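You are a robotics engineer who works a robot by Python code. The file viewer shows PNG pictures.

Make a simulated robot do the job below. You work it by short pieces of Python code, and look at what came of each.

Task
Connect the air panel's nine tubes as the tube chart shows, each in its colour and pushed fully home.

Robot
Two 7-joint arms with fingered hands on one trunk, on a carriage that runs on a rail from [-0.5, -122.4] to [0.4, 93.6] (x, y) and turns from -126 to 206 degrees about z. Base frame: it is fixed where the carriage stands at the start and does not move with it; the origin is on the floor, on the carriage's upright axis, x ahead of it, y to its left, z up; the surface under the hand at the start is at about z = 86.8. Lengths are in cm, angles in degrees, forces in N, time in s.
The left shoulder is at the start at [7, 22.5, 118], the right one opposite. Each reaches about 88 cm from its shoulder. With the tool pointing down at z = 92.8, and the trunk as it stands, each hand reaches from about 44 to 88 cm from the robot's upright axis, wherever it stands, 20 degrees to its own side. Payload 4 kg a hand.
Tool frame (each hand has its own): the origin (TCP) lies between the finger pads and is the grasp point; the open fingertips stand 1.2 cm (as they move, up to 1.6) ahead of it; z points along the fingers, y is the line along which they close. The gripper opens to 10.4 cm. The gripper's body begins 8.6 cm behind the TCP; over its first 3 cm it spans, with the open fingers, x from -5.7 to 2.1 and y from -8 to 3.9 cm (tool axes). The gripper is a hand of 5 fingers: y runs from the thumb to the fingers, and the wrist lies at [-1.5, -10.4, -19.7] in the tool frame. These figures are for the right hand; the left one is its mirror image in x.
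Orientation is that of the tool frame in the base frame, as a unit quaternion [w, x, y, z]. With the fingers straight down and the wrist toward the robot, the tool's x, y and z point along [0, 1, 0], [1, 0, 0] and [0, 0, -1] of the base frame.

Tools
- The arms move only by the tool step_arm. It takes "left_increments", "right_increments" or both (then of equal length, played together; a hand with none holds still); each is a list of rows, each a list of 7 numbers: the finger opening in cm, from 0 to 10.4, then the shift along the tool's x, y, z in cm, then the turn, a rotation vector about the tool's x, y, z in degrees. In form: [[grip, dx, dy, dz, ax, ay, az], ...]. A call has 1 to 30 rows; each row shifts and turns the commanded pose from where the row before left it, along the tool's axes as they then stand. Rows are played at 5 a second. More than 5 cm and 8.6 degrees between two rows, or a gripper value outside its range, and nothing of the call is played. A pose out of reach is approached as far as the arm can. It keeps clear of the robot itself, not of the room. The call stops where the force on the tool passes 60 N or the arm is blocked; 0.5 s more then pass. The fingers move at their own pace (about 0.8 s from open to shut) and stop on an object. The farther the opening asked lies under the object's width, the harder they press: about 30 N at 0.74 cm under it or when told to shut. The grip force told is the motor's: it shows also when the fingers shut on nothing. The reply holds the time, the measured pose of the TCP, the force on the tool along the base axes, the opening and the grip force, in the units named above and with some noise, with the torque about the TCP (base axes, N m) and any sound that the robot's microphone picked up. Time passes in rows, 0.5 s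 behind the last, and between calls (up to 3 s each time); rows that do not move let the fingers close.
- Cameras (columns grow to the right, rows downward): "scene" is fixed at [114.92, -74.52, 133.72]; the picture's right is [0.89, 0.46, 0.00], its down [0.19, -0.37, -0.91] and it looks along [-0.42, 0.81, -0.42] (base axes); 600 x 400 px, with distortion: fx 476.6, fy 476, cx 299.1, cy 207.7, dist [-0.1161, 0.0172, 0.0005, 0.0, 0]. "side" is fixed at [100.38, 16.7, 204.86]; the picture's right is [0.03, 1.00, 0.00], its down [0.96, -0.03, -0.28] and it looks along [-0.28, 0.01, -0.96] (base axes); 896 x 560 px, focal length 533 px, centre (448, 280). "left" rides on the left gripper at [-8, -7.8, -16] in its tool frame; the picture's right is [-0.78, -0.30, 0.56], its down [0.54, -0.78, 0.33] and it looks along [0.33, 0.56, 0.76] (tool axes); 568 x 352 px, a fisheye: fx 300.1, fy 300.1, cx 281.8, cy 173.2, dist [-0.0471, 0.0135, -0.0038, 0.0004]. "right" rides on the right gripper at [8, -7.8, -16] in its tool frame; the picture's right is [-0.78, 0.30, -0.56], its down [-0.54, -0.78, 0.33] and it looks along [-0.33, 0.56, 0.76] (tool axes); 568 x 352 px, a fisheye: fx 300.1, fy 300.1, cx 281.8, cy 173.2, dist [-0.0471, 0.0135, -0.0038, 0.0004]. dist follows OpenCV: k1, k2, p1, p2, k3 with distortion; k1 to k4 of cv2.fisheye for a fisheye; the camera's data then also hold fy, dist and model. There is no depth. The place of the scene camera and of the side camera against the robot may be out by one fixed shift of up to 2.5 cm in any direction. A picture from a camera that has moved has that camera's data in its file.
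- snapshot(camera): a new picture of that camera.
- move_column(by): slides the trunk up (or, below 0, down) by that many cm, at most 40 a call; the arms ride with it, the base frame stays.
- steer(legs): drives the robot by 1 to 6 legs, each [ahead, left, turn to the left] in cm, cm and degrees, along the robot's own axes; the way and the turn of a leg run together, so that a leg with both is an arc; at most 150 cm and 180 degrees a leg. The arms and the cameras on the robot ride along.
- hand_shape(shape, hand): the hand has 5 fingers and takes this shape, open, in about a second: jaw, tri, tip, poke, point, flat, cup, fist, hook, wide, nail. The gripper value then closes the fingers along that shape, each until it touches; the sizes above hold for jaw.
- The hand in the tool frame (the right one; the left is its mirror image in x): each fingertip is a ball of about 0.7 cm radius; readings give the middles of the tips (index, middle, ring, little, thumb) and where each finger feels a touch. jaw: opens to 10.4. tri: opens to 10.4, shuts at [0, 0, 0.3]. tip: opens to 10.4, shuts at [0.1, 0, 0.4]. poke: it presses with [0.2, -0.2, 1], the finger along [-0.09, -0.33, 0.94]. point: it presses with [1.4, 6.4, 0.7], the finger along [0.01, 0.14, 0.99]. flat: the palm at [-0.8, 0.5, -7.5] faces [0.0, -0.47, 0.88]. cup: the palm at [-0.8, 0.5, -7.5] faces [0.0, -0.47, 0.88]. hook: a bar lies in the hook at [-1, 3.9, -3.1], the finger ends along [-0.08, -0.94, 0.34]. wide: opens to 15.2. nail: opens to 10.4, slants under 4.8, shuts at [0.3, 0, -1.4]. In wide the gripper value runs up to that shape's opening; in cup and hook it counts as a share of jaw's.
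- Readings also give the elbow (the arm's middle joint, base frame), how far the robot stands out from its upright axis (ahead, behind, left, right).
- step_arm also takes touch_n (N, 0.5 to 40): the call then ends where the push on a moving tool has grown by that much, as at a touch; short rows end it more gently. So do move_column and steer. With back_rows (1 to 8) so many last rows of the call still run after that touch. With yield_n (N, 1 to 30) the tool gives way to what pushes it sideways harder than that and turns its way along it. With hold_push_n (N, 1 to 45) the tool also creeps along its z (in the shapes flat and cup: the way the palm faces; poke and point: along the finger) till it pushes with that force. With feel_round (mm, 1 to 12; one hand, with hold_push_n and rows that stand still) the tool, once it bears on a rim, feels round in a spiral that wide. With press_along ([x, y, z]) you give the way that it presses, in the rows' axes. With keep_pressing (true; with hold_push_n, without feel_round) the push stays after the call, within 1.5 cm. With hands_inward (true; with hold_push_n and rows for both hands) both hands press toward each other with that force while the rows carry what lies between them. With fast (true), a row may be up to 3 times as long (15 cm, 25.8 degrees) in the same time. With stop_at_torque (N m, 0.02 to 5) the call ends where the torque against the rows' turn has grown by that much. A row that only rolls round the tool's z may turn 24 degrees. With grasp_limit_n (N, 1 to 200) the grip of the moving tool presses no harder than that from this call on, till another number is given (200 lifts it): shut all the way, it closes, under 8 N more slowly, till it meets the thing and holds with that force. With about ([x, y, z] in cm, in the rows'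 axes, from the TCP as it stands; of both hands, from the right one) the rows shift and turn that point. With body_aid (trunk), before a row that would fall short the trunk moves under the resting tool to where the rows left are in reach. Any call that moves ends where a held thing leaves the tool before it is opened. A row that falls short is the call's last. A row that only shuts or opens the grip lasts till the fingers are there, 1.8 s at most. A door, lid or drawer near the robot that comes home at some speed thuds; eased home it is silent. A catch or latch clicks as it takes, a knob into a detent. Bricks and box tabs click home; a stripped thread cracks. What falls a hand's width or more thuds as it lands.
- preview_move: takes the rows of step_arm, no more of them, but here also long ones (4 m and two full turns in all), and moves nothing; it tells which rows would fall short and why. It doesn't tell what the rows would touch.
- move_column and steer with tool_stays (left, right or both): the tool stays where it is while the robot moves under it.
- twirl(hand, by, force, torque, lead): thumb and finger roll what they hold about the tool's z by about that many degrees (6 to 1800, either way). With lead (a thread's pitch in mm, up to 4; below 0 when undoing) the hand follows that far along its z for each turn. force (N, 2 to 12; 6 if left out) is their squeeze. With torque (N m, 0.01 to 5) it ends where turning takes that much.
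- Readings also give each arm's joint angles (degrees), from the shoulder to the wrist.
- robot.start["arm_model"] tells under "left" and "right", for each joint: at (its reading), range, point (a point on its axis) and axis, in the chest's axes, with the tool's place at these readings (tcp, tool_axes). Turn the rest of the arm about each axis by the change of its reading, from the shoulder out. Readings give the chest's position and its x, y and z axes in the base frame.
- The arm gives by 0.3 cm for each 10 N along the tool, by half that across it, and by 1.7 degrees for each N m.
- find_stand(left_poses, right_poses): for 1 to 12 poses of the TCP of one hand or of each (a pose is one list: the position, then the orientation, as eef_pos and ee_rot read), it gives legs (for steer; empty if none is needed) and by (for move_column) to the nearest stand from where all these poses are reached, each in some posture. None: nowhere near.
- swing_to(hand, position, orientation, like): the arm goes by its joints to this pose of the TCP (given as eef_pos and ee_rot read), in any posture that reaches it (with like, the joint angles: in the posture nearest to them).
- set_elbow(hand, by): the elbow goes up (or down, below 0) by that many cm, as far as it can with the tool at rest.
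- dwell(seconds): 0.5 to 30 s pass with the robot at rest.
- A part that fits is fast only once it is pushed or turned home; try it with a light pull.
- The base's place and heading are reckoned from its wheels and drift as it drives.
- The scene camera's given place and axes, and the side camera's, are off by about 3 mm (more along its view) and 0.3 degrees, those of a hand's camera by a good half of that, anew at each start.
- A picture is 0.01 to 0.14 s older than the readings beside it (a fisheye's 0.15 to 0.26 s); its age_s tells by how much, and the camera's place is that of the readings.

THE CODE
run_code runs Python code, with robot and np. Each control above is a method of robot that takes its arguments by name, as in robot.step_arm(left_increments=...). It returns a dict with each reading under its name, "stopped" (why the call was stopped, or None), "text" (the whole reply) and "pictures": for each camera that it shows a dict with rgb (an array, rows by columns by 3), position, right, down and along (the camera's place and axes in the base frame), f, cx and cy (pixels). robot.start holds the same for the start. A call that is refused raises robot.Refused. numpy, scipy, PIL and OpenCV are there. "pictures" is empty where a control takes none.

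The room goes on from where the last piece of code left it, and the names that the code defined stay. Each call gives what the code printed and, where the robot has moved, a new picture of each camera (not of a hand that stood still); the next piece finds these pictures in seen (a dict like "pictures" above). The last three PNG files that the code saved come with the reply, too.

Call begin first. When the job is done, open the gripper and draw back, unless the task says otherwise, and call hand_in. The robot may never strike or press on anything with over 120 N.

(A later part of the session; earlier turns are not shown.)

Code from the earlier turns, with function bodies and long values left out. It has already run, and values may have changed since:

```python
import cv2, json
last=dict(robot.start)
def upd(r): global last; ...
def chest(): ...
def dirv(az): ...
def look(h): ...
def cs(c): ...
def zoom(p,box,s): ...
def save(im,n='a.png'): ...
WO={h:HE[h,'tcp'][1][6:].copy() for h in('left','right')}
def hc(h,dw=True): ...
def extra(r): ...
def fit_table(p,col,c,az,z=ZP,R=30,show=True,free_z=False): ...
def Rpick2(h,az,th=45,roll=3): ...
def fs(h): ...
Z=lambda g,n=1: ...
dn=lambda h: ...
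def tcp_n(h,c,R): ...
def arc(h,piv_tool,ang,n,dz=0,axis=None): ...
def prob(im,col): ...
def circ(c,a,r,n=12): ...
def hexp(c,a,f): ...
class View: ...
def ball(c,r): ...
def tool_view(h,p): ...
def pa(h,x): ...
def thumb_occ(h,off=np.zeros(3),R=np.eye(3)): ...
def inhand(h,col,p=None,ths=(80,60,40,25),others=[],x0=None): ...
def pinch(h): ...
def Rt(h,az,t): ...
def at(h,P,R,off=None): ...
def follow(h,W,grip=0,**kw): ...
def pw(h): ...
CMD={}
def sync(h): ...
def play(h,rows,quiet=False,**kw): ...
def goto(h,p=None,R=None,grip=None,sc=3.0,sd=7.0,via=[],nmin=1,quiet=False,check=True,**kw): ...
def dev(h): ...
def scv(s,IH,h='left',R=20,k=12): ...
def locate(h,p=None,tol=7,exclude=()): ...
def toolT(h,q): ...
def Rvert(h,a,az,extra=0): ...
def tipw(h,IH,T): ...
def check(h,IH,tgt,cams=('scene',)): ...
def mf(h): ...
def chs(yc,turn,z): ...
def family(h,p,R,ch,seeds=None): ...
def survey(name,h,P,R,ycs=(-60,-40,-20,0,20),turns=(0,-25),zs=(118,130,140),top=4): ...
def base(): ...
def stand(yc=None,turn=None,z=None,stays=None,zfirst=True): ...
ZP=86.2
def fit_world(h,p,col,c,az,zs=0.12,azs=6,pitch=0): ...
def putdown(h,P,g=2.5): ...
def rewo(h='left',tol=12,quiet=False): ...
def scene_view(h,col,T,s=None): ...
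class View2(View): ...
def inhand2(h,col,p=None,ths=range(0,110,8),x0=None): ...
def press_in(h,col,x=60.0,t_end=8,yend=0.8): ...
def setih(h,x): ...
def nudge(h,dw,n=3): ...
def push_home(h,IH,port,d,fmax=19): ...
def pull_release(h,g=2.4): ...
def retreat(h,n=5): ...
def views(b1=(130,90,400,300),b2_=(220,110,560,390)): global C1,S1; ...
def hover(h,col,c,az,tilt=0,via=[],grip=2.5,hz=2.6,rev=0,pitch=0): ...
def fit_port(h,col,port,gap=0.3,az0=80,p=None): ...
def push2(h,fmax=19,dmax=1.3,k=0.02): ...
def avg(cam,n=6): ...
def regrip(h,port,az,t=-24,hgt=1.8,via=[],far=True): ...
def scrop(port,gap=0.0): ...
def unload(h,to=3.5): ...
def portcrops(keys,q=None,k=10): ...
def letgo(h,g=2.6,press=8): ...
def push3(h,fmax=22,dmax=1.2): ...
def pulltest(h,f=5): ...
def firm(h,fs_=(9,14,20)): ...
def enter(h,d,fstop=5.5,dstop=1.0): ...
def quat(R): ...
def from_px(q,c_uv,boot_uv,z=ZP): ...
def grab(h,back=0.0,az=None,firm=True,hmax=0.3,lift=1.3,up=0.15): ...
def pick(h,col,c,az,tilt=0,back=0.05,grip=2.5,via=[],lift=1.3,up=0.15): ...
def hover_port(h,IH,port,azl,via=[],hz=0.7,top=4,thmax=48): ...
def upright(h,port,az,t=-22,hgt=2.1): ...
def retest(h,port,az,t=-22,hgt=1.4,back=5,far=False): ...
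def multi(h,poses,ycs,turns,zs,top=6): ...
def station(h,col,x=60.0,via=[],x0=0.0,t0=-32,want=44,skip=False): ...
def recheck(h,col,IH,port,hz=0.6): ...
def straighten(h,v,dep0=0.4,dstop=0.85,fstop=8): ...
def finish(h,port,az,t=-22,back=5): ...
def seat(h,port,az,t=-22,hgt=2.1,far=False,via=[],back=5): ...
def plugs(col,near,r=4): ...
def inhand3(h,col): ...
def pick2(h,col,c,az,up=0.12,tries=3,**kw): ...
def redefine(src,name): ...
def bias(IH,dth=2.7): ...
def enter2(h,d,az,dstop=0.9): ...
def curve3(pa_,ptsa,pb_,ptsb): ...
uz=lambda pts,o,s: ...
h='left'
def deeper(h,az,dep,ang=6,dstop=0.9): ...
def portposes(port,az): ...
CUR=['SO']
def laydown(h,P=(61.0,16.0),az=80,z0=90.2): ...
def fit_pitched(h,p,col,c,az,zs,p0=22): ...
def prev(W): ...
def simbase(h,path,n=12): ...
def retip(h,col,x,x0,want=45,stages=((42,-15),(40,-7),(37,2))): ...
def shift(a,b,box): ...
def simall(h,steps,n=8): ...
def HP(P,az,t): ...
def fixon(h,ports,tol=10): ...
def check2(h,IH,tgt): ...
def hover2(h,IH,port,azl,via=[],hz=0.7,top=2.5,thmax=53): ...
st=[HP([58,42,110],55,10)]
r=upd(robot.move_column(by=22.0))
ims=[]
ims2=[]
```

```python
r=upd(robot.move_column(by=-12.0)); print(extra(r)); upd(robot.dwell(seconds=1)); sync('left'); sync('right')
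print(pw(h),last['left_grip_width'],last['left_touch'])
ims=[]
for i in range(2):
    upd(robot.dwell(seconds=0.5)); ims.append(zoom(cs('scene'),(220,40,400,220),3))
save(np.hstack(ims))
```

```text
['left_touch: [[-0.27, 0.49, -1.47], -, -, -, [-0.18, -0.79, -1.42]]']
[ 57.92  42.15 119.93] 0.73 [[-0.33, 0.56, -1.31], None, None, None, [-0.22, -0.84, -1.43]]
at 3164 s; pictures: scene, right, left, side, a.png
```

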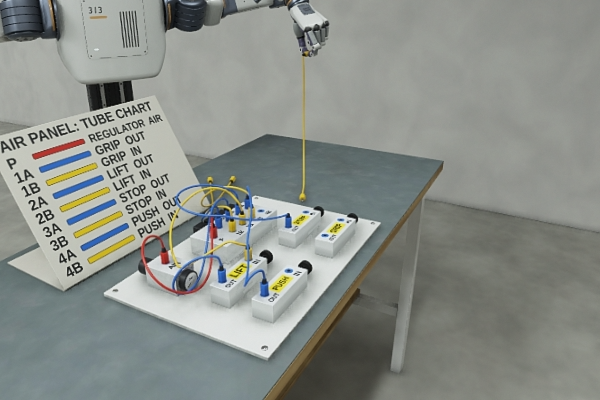

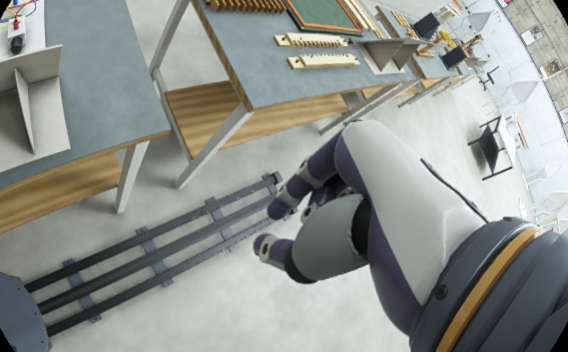

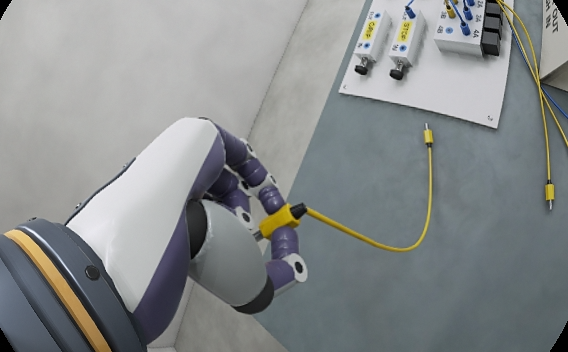

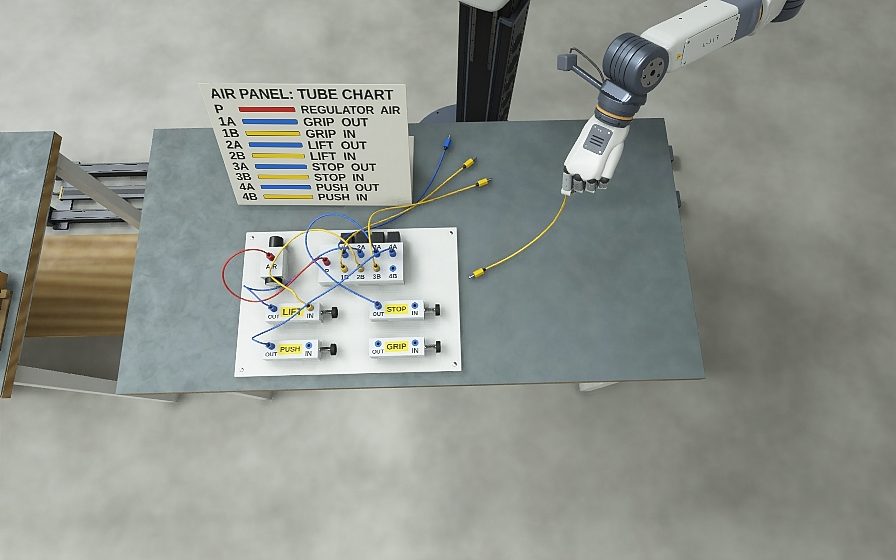

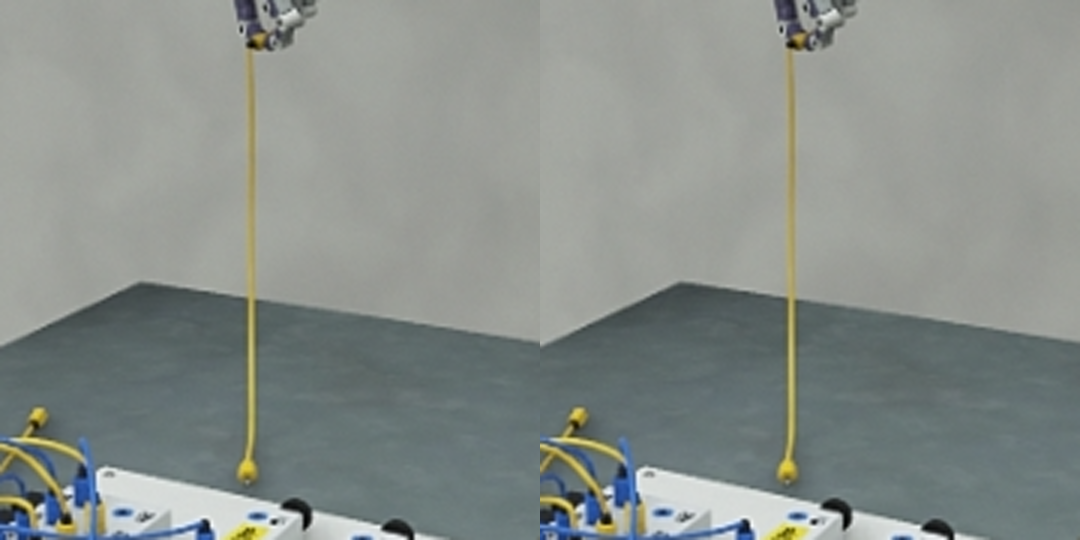

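```python
st=[HP([63,60,117],55,10),(2,-22,134),HP([50,56,116],65,8),HP([43,49,108],75,4),HP([39,46,95],85,0),HP([38,45,87.5],85,0)]
for o in simall(h,st): print(o)
print(last['left_joint angles'],chest()[0])
```

```text
e0.00 l17 c33.5 t38.7 q[ 60 119 -66 108 101 -45 -14]
e0.00 l29 c22.5 t39.1 q[ 70 101 -74  61 122 -61 -63]
e0.00 l20 c22.5 t42.0 q[ 68 127 -83  97 122 -44 -46]
e0.00 l13 c22.5 t34.0 q[ 58 134 -96 118 111 -17 -26]
e0.00 l14 c22.5 t20.9 q[  30  115 -105  118  121   24  -22]
e0.00 l27 c22.5 t13.4 q[  29  101 -112  110  122   34  -22]
[55.1, 103.9, -44.1, 128.8, 79.0, -65.1, 26.8] [ -0.08  27.48 131.1 ]
at 3164 s; pictures: none, as the robot has not moved
```

```python
for b,azs in (((8,-10,128),60),((8,-22,126),55),((4,-10,124),60)):
    st=[HP([63,60,117],55,10),b,HP([52,57,114],azs,8),HP([45,51,106],azs,4),HP([42,48,95],azs,0),HP([41,47,87.5],azs,0)]
    print(b)
    for o in simall(h,st): print('  ',o)
```

```text
(8, -10, 128)
   e0.00 l17 c33.5 t38.7 q[ 60 119 -66 108 101 -45 -14]
   e0.00 l32 c25.6 t33.8 q[ 67  81 -47  70  96 -73 -42]
   e0.00 l41 c25.6 t34.4 q[ 58 106 -58 100 109 -52 -31]
   e0.00 l26 c25.6 t32.0 q[ 55 115 -73 118 107 -34 -25]
   e0.00 l25 c25.6 t20.9 q[ 48 108 -87 118  99 -15 -21]
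   e0.00 l26 c25.6 t13.4 q[ 49 100 -99 113  68  -5   6]
(8, -22, 126)
   e0.00 l17 c33.5 t38.7 q[ 60 119 -66 108 101 -45 -14]
   e0.00 l29 c20.3 t34.2 q[ 64 103 -56  73 111 -67 -47]
   e0.00 l23 c20.3 t34.2 q[ 69 124 -72  99 120 -56 -45]
   e0.00 l14 c20.3 t32.0 q[ 72 133 -87 117 118 -42 -42]
   e0.00 l14 c20.3 t20.9 q[  74  128 -109  119  114  -27  -46]
   e0.00 l19 c20.3 t13.4 q[  79  122 -125  115  113  -16  -51]
(4, -10, 124)
   e0.00 l17 c33.5 t38.7 q[ 60 119 -66 108 101 -45 -14]
   e0.00 l31 c21.6 t29.9 q[ 73  76 -40  58  89 -84 -49]
   e0.00 l33 c21.6 t30.0 q[ 58 106 -52  91 113 -61 -37]
   e0.00 l30 c21.6 t32.0 q[ 58 117 -70 111 117 -42 -35]
   e0.00 l29 c21.6 t20.9 q[ 56 113 -88 115 116 -25 -39]
   e0.00 l29 c21.6 t13.4 q[ 56 106 -99 112 117 -13 -44]
at 3164 s; pictures: none, as the robot has not moved
```

```python
goto(h,*HP([63,60,117],55,10),sc=2)
stand(4,-12,124,stays='left',zfirst=False); print(last['left_joint angles'],last['left_grip_width'])
st=[HP([52,57,114],60,8),HP([45,51,106],60,4),HP([42,48,95],60,0)]
goto(h,*st[-1],via=st[:-1],sc=1.8); print(last['left_joint angles'],last['left_grip_width'])
```

```text
stand [  0.12   4.56 -12.2 ] [ -0.01   4.42 124.25] clear (21.1, 30.6) (25.5, 37.4) elbow [25.26, 55.86, 123.23]
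[70.5, 80.3, -39.8, 59.8, 91.6, -82.6, -49.1] 0.68
[59.8, 116.1, -91.9, 115.5, 116.2, -25.1, -39.7] 0.66
at 3182 s; pictures: scene, right, left, side
```

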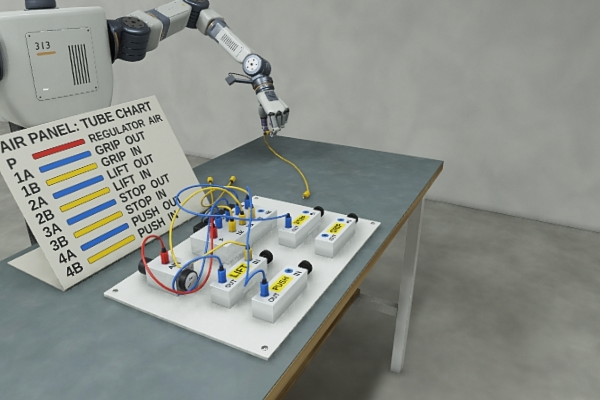

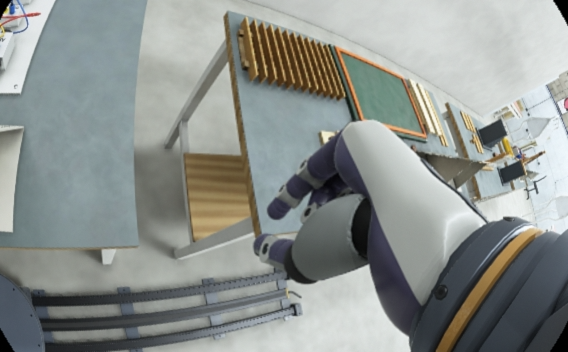

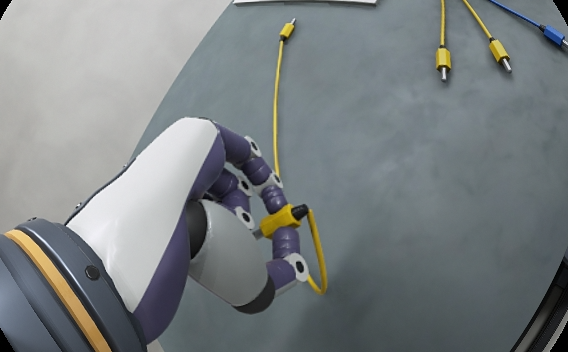

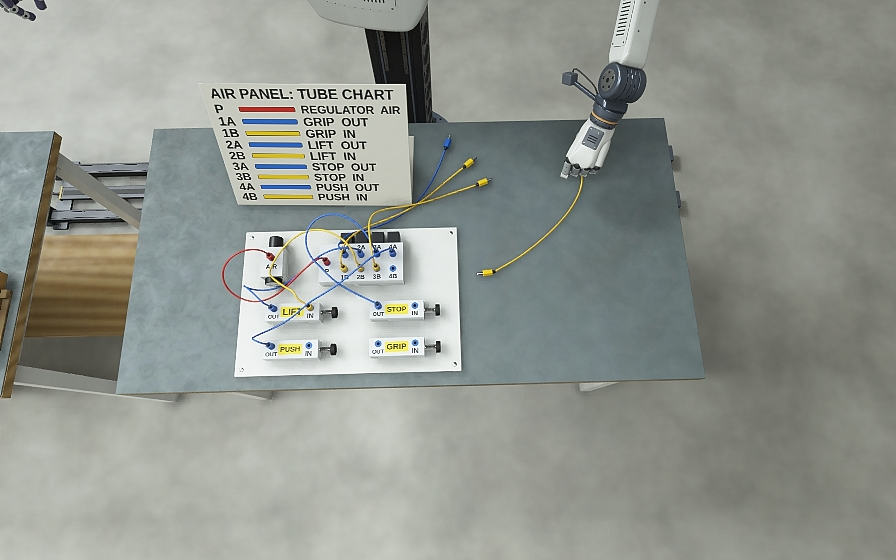

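```python
R=Rt(h,60,0); goto(h,at(h,[40,50,88.5],R),R,sc=1.2)
try: putdown(h,[40,50,ZP+0.1])
except RuntimeError as e: print(e); play(h,Z(2.5,3),quiet=True); sync(h); goto(h,CMD[h][0]+[0,0,2.6],sc=1)
goto(h,*HP([50,56,100],60,0),via=[(CMD[h][0]+[0,0,5],CMD[h][1])],sc=2)
S1=avg('side',3); pl=plugs('yellow',(65,27),6); c=pl[0]['c']
SEEDS=[(55,45,-55,85,60,-60,20),(70,25,-40,35,80,-80,-70),(50,70,-40,50,110,-80,-120),(60,60,-30,60,90,-100,-150),(40,90,-40,70,130,-70,-140),(70,90,-60,60,120,-90,-160)]
def multi2(h,poses,ycs,turns,zs,top=4):
    res=[]
    for yc in ycs:
        for t in turns:
            for z in zs:
                sc_=[]
                for P_,R in poses:
                    f=family(h,at(h,P_,R),R,chs(yc,t,z),seeds=SEEDS)
                    if not f: sc_=None; break
                    b=max(f,key=lambda r:min(r[1],r[2]*8,r[3]*5)); sc_.append((int(b[1]),float(b[2]),b[4].astype(int).tolist()))
                if sc_: res.append((min(min(a,b*8) for a,b,_ in sc_),yc,t,z,sc_))
    res.sort(key=lambda r:-r[0])
    for r in res[:top]: print('  ',r)
for az in (-85,-50):
    print(az); multi2(h,[(c,Rt(h,az,0))],[25,35,45,55,65],[-45,-65,-85],[115,125,135],top=3)
```

```text
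down at [39.64 49.9  86.54]
{'col': 'yellow', 'c': array([64.61, 28.25, 86.25]), 'az': -88, 'q': np.float64(1.1), 'A': 62}
-85
   (31, 35, -65, 125, [(31, 20.0, [49, 82, -80, 69, 126, -84, -134])])
   (31, 45, -65, 135, [(31, 20.0, [50, 56, -81, 39, 123, -84, -139])])
   (30, 35, -65, 135, [(30, 20.0, [26, 67, -53, 53, 115, -85, -141])])
-50
   (45, 45, -65, 135, [(45, 21.0, [25, 63, -46, 54, 119, -69, -109])])
   (44, 35, -65, 135, [(44, 21.0, [-3, 67, -19, 61, 119, -71, -115])])
   (42, 45, -65, 125, [(42, 21.0, [26, 75, -44, 70, 122, -70, -99])])
at 3191 s; pictures: scene, left, side
```

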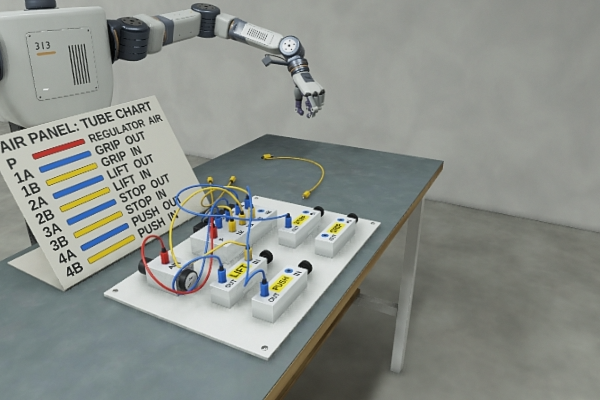

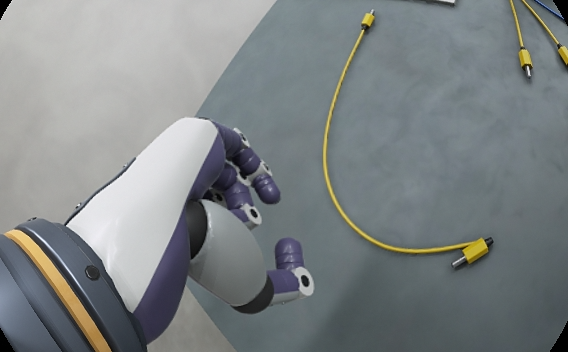

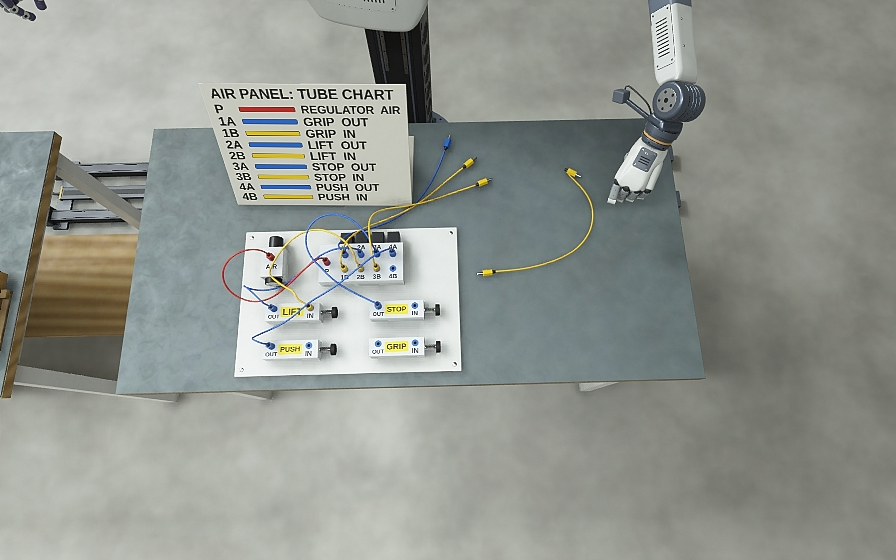

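```python
st=[HP([64,42,103],40,0),(35,-30,125),HP([65,34,100],-10,0),(35,-62,125),HP([64.6,30,97],-50,0),HP(c+[0,0,6],-88,0),HP(c,-88,0),HP(c+[0,0,6],-88,0),HP([68,30,99],-40,0),HP([68,28,102],10,-5),(20,-35,125),HP([66,24,103],55,-15),(5,-22,125),HP([62,16,100],85,-25),HP([59.4,10.3,89.7],90,-32),HP([59.4,10,89.4],90,4)]
for o in simall(h,st): print(o)
```

```text
e0.00 l42 c21.2 t26.3 q[ 73  78 -73  78 112 -61 -45]
e0.00 l35 c22.6 t28.9 q[ 72  82 -77 109  81 -50   9]
e0.00 l37 c30.9 t25.9 q[ 72  61 -74  83 111 -66 -56]
e0.00 l26 c26.4 t25.9 q[ 62 114 -85  99 138 -51 -75]
e0.00 l26 c25.9 t22.9 q[  64   96  -83   84  134  -75 -103]
e0.00 l23 c21.9 t18.1 q[  63   81  -84   73  122  -92 -130]
e0.00 l23 c20.0 t12.1 q[  58   77  -87   67  123  -87 -135]
e0.00 l23 c20.1 t12.9 q[  63   81  -84   73  122  -92 -130]
e0.00 l24 c22.8 t19.0 q[ 65  96 -82  79 134 -75 -96]
e0.00 l29 c26.4 t25.2 q[ 60 108 -78  97 127 -45 -43]
e0.00 l39 c23.7 t27.7 q[ 64  80 -67  85 116 -63 -47]
e0.00 l38 c23.7 t27.6 q[ 64  87 -71 106  86 -45  25]
e0.00 l39 c18.2 t27.8 q[ 65  81 -69  94 102 -50  -2]
e0.00 l29 c18.2 t23.4 q[ 60  80 -74 115  56 -42  73]
e0.00 l28 c9.4 t11.9 q[ 45  70 -75 113  23 -36 105]
e0.00 l29 c6.7 t12.7 q[ 59  55 -82 112  29 -80  86]
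at 3191 s; pictures: none, as the robot has not moved
```

```python
goto(h,*st[0],sc=2.5); stand(35,-30,125,stays='left'); goto(h,*st[2],sc=2.5); stand(35,-62,125,stays='left'); print(last['left_joint angles'])
IH=pick2(h,'yellow',np.r_[c[:2],ZP],-88,up=0.08,back=0.05,via=[st[4]])
print(last['left_touch'],last['left_fingertips'][0],last['left_joint angles'])
```

```text
stand [ -0.1   34.46 -29.9 ] [  0.2   34.9  124.05] clear (36.3, 29.0) (31.8, 41.2) elbow [39.37, 76.62, 121.8]
stand [  0.28  34.63 -62.3 ] [  0.15  34.76 124.97] clear (26.0, 25.9) (44.1, 49.7) elbow [46.78, 62.37, 133.06]
[51.3, 115.1, -80.3, 99.3, 144.5, -47.5, -80.2]
{'err': 0.0, 'lim': 21, 'chart': 20.0, 'table': 12.2, 'q': array([  49.,   77.,  -76.,   68.,  121.,  -88., -134.])}
plug [64.43 28.27 86.17] -83.7 roll -4 shift [-0.18  0.02 -0.03] [ 0.02 -0.07  0.02]
pressed [64.45 28.14 86.29] [[-0.67, 1.43, -0.78], None, None, None, None]
shut up -0.03 1.09 [[-0.49, 0.94, -1.25], None, None, None, [-0.32, -0.81, -1.33]]
 w [0.91, 0.82, 0.75] [[-0.27, 0.57, -1.43], None, None, None, [-0.33, -0.82, -1.29]]
 inhand [-0.03 -0.14  0.13 97.09 -1.36 27.16]
 quality cz -1.36 n -0.14 w 0.75
[[-0.29, 0.65, -1.38], None, None, None, [-0.36, -0.81, -1.34]] [-0.4, 0.96, -1.37] [47.8, 79.6, -73.1, 70.5, 122.2, -86.6, -130.0]
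at 3230 s; pictures: scene, right, left, side, a.png
```

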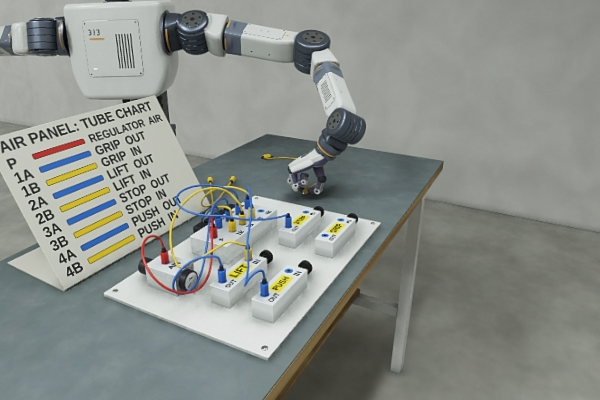

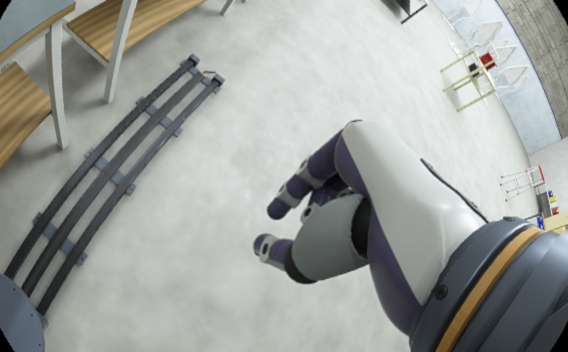

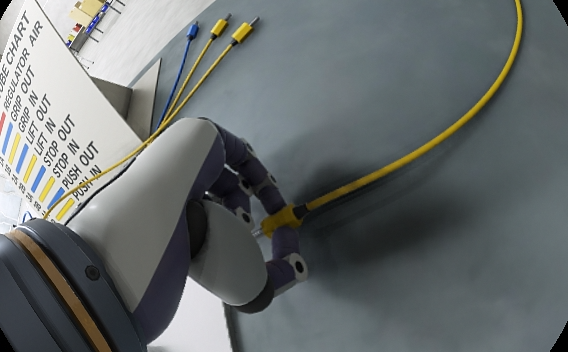

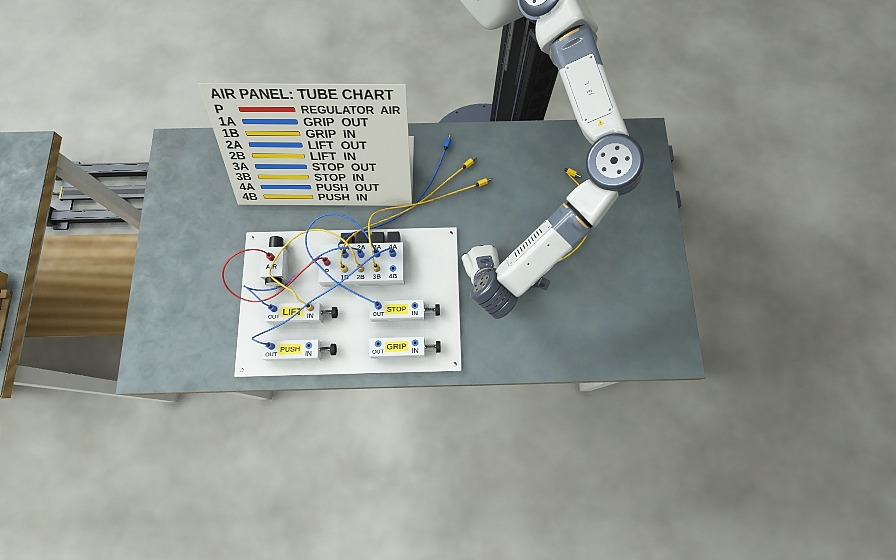

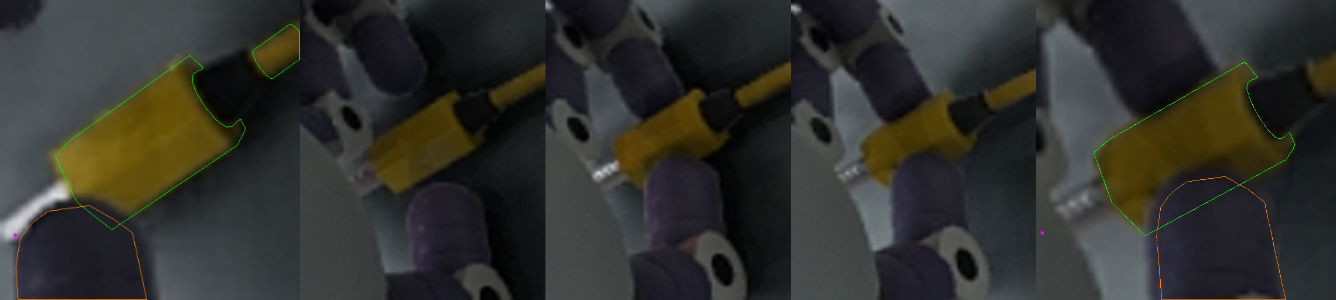

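```python
W=[HP(c+[0,0,6],-84,0),HP([69,30,99],-40,0),HP([72,24,103],10,-5)]
goto(h,*W[-1],via=W[:-1],sc=2); print(last['left_joint angles'],last['left_grip_width'])
stand(20,-35,125,stays='left'); goto(h,*HP([69,18,104],55,-15),sc=2); stand(5,-22,125,stays='left')
goto(h,*HP([62,16,100],85,-25),sc=2)
print(last['left_joint angles'],last['left_grip_width'],last['left_touch'])
IH=inhand2(h,'yellow',x0=[0.1,-0.1,0.13,97,-1,10]); print(IH['x'])
for o in simall(h,[HP([59.4,10.3,89.7],90,-32),HP([59.4,10,89.4],90,4)]): print(o)
```

```text
[46.3, 100.6, -61.3, 87.3, 127.0, -48.3, -42.4] 0.74
stand [  0.2   20.66 -34.3 ] [  0.26  20.37 124.79] clear (24.1, 25.7) (33.9, 42.8) elbow [47.62, 52.53, 118.54]
stand [  0.27   4.58 -22.  ] [  0.01   4.7  124.77] clear (17.5, 26.0) (29.4, 40.0) elbow [37.88, 47.58, 118.85]
[46.8, 79.9, -58.2, 115.8, 57.1, -43.7, 70.4] 0.72 [[-0.31, 0.46, -1.35], None, None, None, [-0.31, -0.76, -1.35]]
[ -0.07  -0.24   0.12 105.97  -4.96  23.3 ]
e0.00 l28 c9.4 t11.9 q[ 33  69 -60 113  26 -38  98]
e0.00 l29 c6.4 t12.7 q[ 48  54 -69 113  26 -83  79]
at 3253 s; pictures: scene, right, left, side
```

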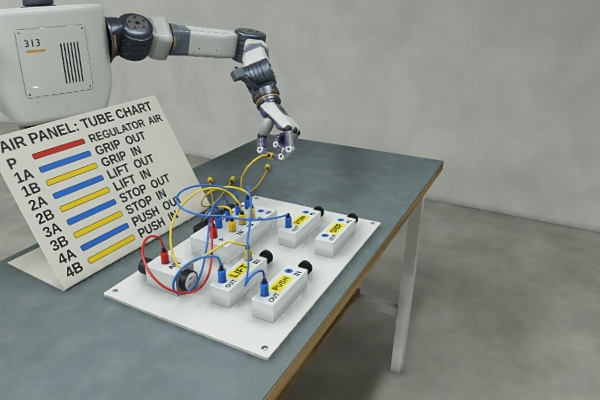

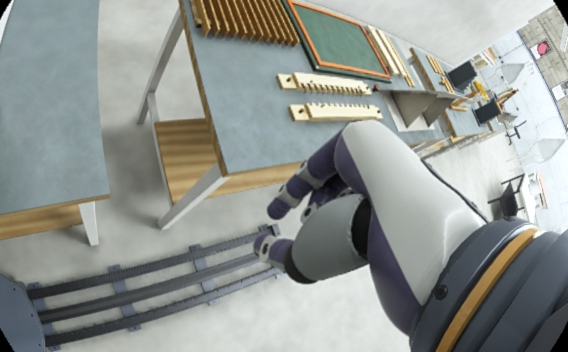

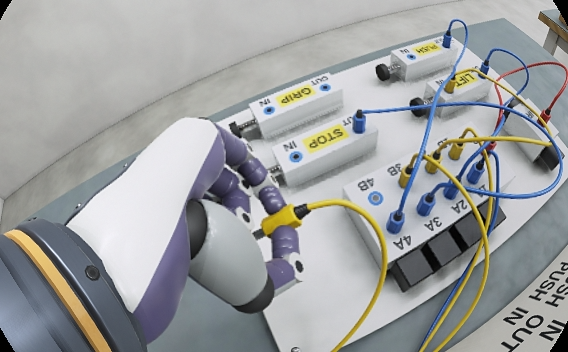

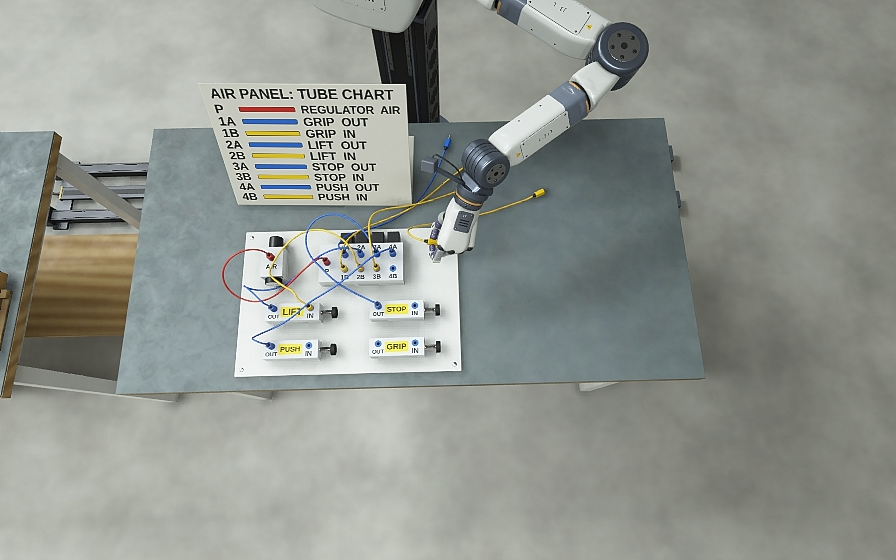

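```python
FIXP=['4B','SI','GO','GI']; CUR[:]=[]
IH=station(h,'yellow',x=59.4,x0=max(IH['x'][0],0.0),want=43)
print(last['left_joint angles'])
```

```text
rewo n 4 e 0.09 d [ 0.06 -0.15  0.08] WO [ 0.02  0.06 -0.34]
  arc [59.19 10.19 89.46] [-0.18, 1.37, 0.44] 0.78 [ 0.01 -0.16  0.2  73.15  1.75 12.49]
  t-15 [59.24 10.04 89.38] [-0.38, 2.09, 1.39] 0.77 [-0.07 -0.    0.16 53.87  0.29  7.47]
  t-7 [59.2   9.95 89.29] [-0.58, 1.72, 0.78] 0.77 [-0.17  0.1   0.15 45.02  0.22  4.6 ]
  t2 [59.25  9.92 89.31] [-0.18, 2.08, 0.79] 0.77 [-0.14  0.16  0.25 36.37  2.94 -6.2 ]
 inhand [ 0.11  0.1   0.21 44.86 -3.87  0.81] [ 1.55 -0.01  0.42] 0.76 [[-0.22, 0.57, -1.18], None, None, None, [-0.33, -0.76, -1.24]]
[41.4, 73.8, -59.5, 117.9, 39.3, -47.9, 86.6]
at 3272 s; pictures: scene, left, side, b.png
```

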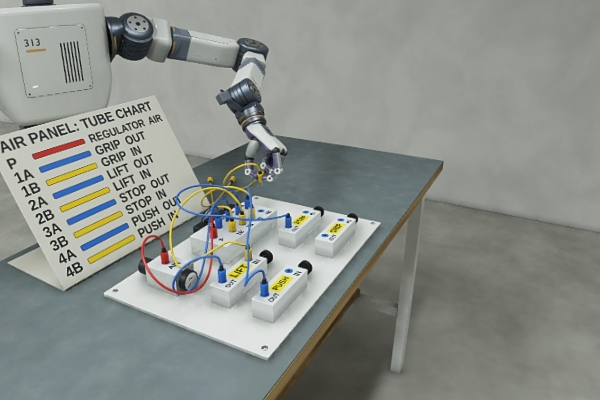

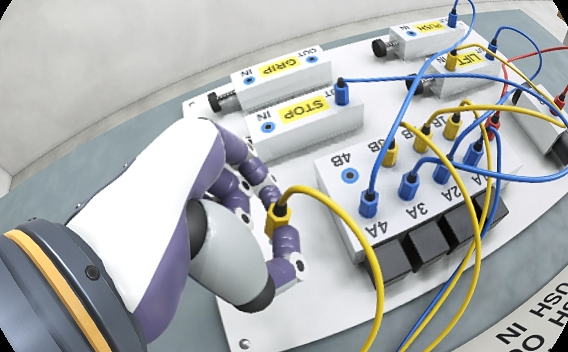

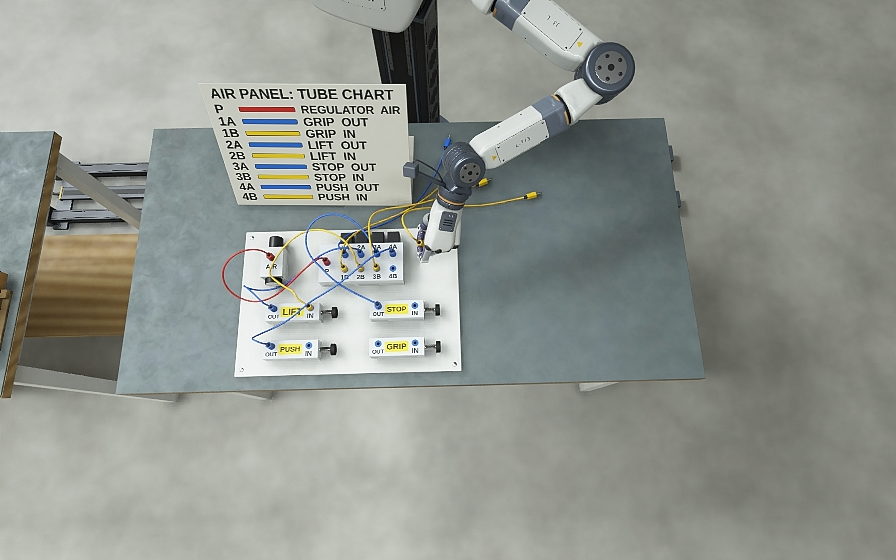

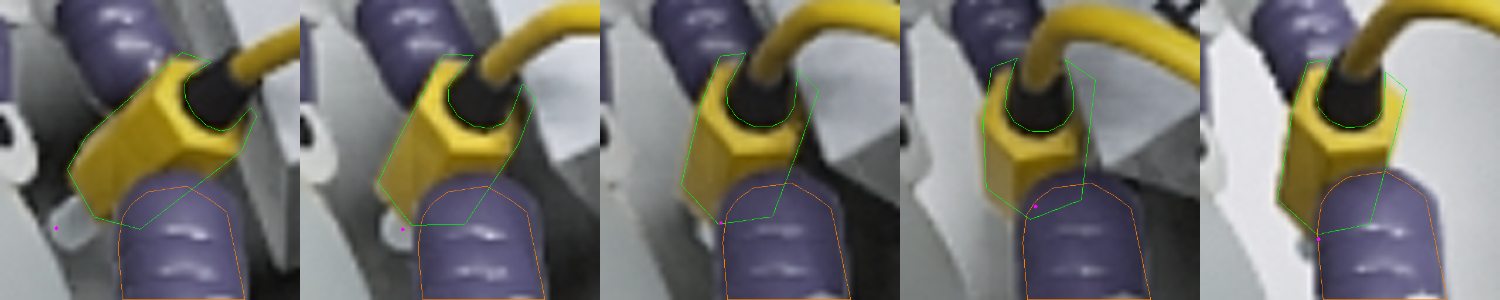

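```python
IH=bias(IH,2.0); R=Rvert(h,IH['a'],54)
goto(h,at(h,[65,11,98],R),R,sc=1.5,sd=6); rewo(h)
IH=inhand2(h,'yellow',x0=IH['x']); print(IH['x']); IH=bias(IH,2.0)
d,im=hover_port(h,IH,'4B',54,top=3.5,thmax=53)
save(im)
```

```text
fixon: none
[ 0.1   0.08  0.24 44.06 -2.98  0.45]
 hand tilt 46.1
{'err': 0.0, 'lim': 42, 'chart': 16.1, 'table': 9.8, 'q': array([ 40.,  56., -53.,  79., 121., -41., -13.])}
 n 3 d [-0.15  0.3   1.12] by readings [-0.13  0.19  1.21]
 n 3 d [ 0.09 -0.07  0.77] [0.2, 0.2, -0.5] 0.77
at 3280 s; pictures: scene, left, side, a.png
```

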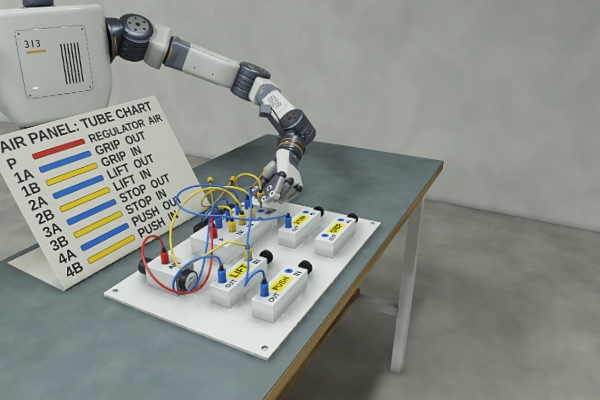

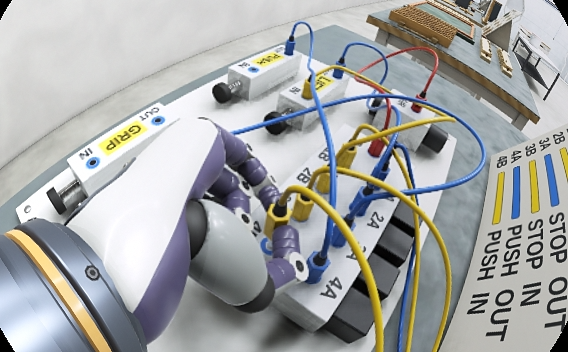

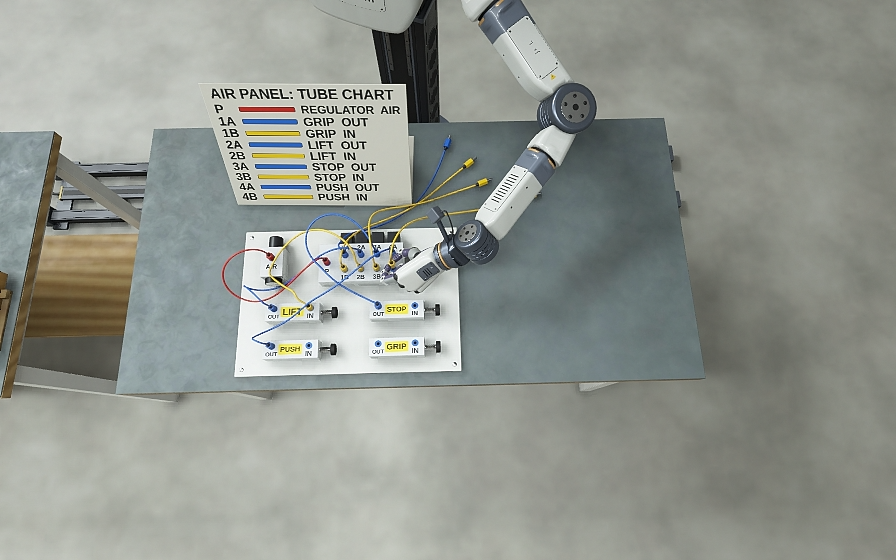

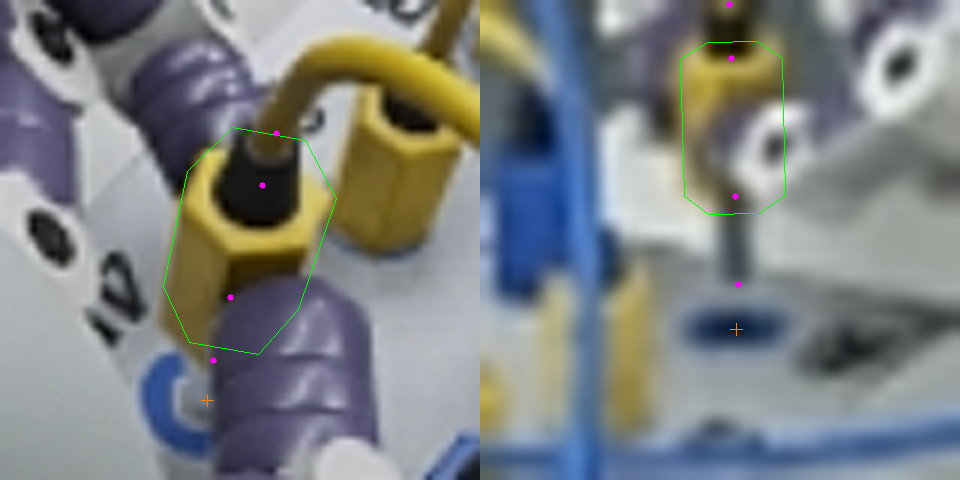

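```python
goto(h,CMD[h][0]+[0.06,-0.09,0],sc=0.3)
why,dep=enter2(h,d,54)
save(np.hstack([scrop('4B'),zoom(look(h),(235,170,325,280),4)]))
```

```text
enter 0.07:1.4/-0.7 0.14:3.2/-1.2 0.44:3.6/-1.1 0.44:3.1/-0.4 0.55:4.0/-1.8 0.80:2.5/-0.8 0.99:4.1/-1.4 in w 0.76 tq 0.05 moved [-0.02 -0.13] [0, 4]
at 3289 s; pictures: scene, left, side, a.png
```

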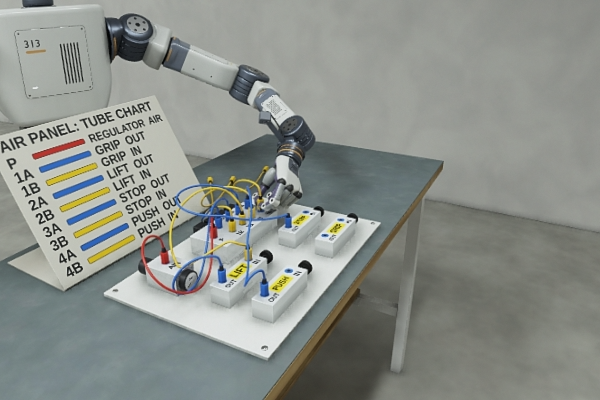

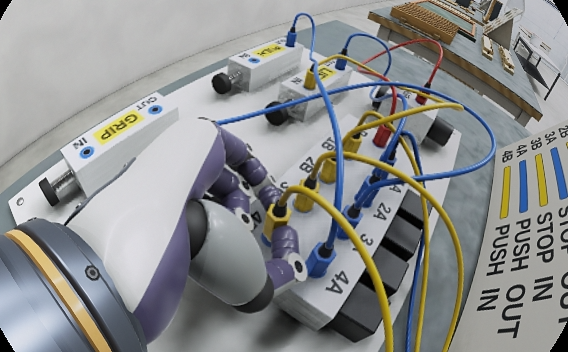

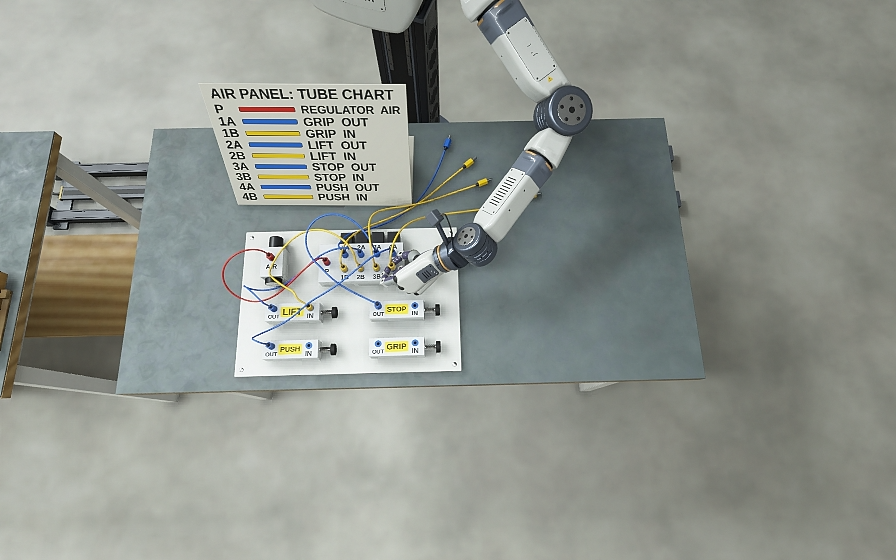

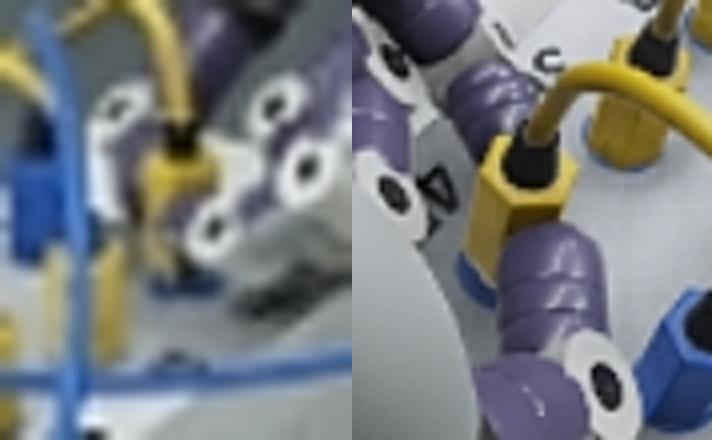

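```python
FIXP=[]; print(WO[h]); WO[h]=np.array([-0.03,0.14,-0.40])
ims=upright(h,'4B',54,t=-24,hgt=2.0)
ok=seat(h,'4B',54,t=-24,hgt=2.0); print(ok)
```

```text
[ 0.02  0.06 -0.34]
 upright [ 0.14  0.3  -0.02] None
rewo: only 2
 shut [0.74 0.19 0.11] 0.71 [[-0.1, 0.48, -1.12], None, None, None, [-0.3, -0.86, -1.51]]
 firm ['9N w0.71 F[ 0.3 -0.1 -0.1]', '14N w0.56 F[ 1.2 -2.   1.7]', '20N w0.56 F[-0.1  1.3  2. ]'] [[-0.03, 0.39, -0.93], None, None, None, [-0.15, -0.91, -1.05]]
  >> ['heard: snap']
 push 0.00:4/2 0.07:7/2 0.03:9/1 0.17:11/0 0.68:9/1* 0.58:12/1 0.60:16/2 0.63:19/2 0.76:21/1 0.84:24/3 force w 0.68
rewo: only 1
 shut [ 0.23 -0.27  0.18] 0.79 [[-0.22, 0.52, -1.14], None, None, None, [-0.23, -0.83, -1.47]]
 firm ['9N w0.64 F[ 1.7 -0.2  0.2]', '14N w0.24 F[-5.4 -2.6  1.6]', '20N w0.12 F[-5.  -3.4  1.4]']
4B pinch slipped, no test
None
at 3339 s; pictures: scene, left, side, b.png, a.png
```

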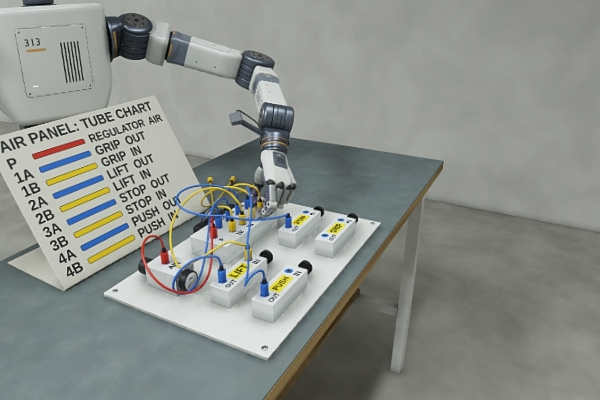

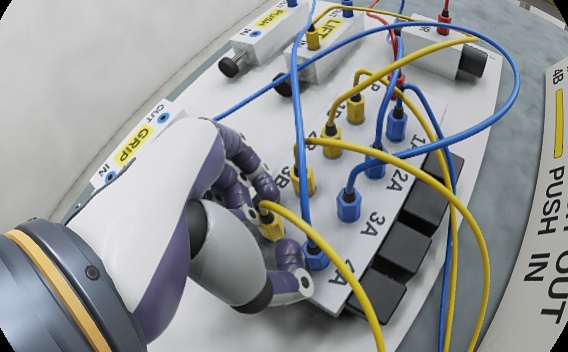

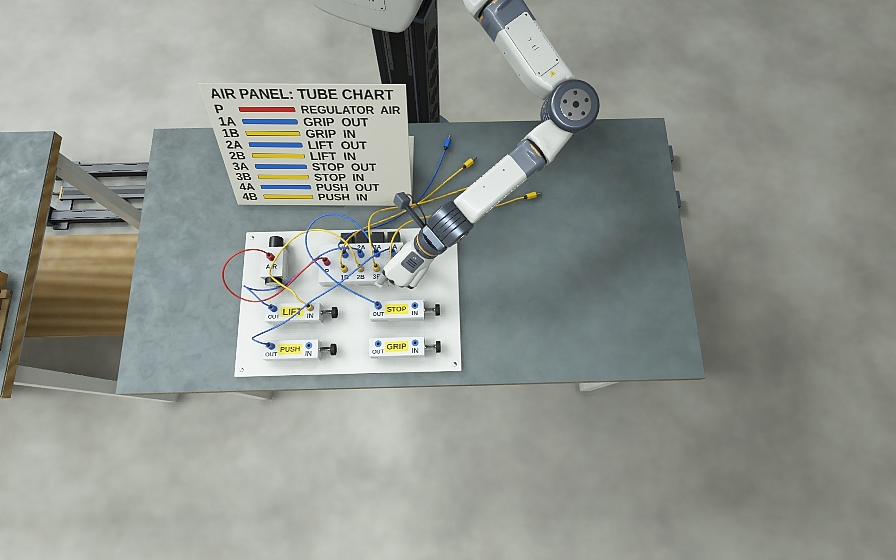

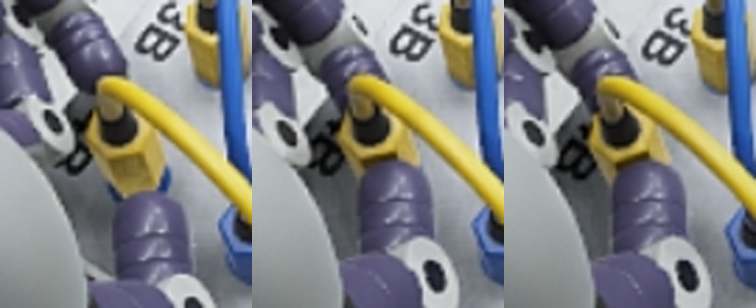

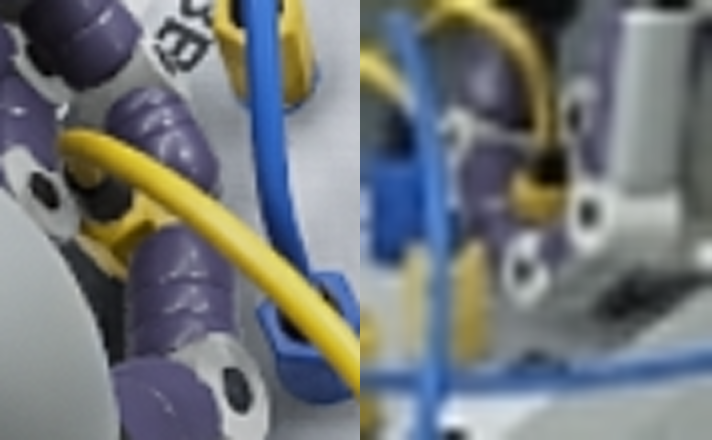

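```python
W0=WO[h].copy(); WO[h]=W0-0.17*dirv(54)
goto(h,CMD[h][0]+0.4*dirv(54),sc=0.3)
ok=retest(h,'4B',54,t=-24,hgt=1.6); print(ok); WO[h]=W0
```

```text
rewo: only 2
 shut [1.31 0.79 0.21] 0.96 [[-0.49, 0.32, -0.88], None, None, None, [-0.25, -1.05, -1.5]]
 firm ['9N w0.73 F[0.3 2.3 1.3]', '14N w0.64 F[0.3 1.2 2.9]', '20N w0.63 F[-1.  -0.1  2.4]'] [[-0.26, 0.39, -0.8], None, None, None, [-0.16, -0.88, -1.02]]
 pull 0.01:0.8 0.02:-1.6 0.09:-5.3 w 0.51
4B FAST
 retreat [-0.3, -0.6, 0.3] None
True
at 3368 s; pictures: scene, left, side, a.png
```

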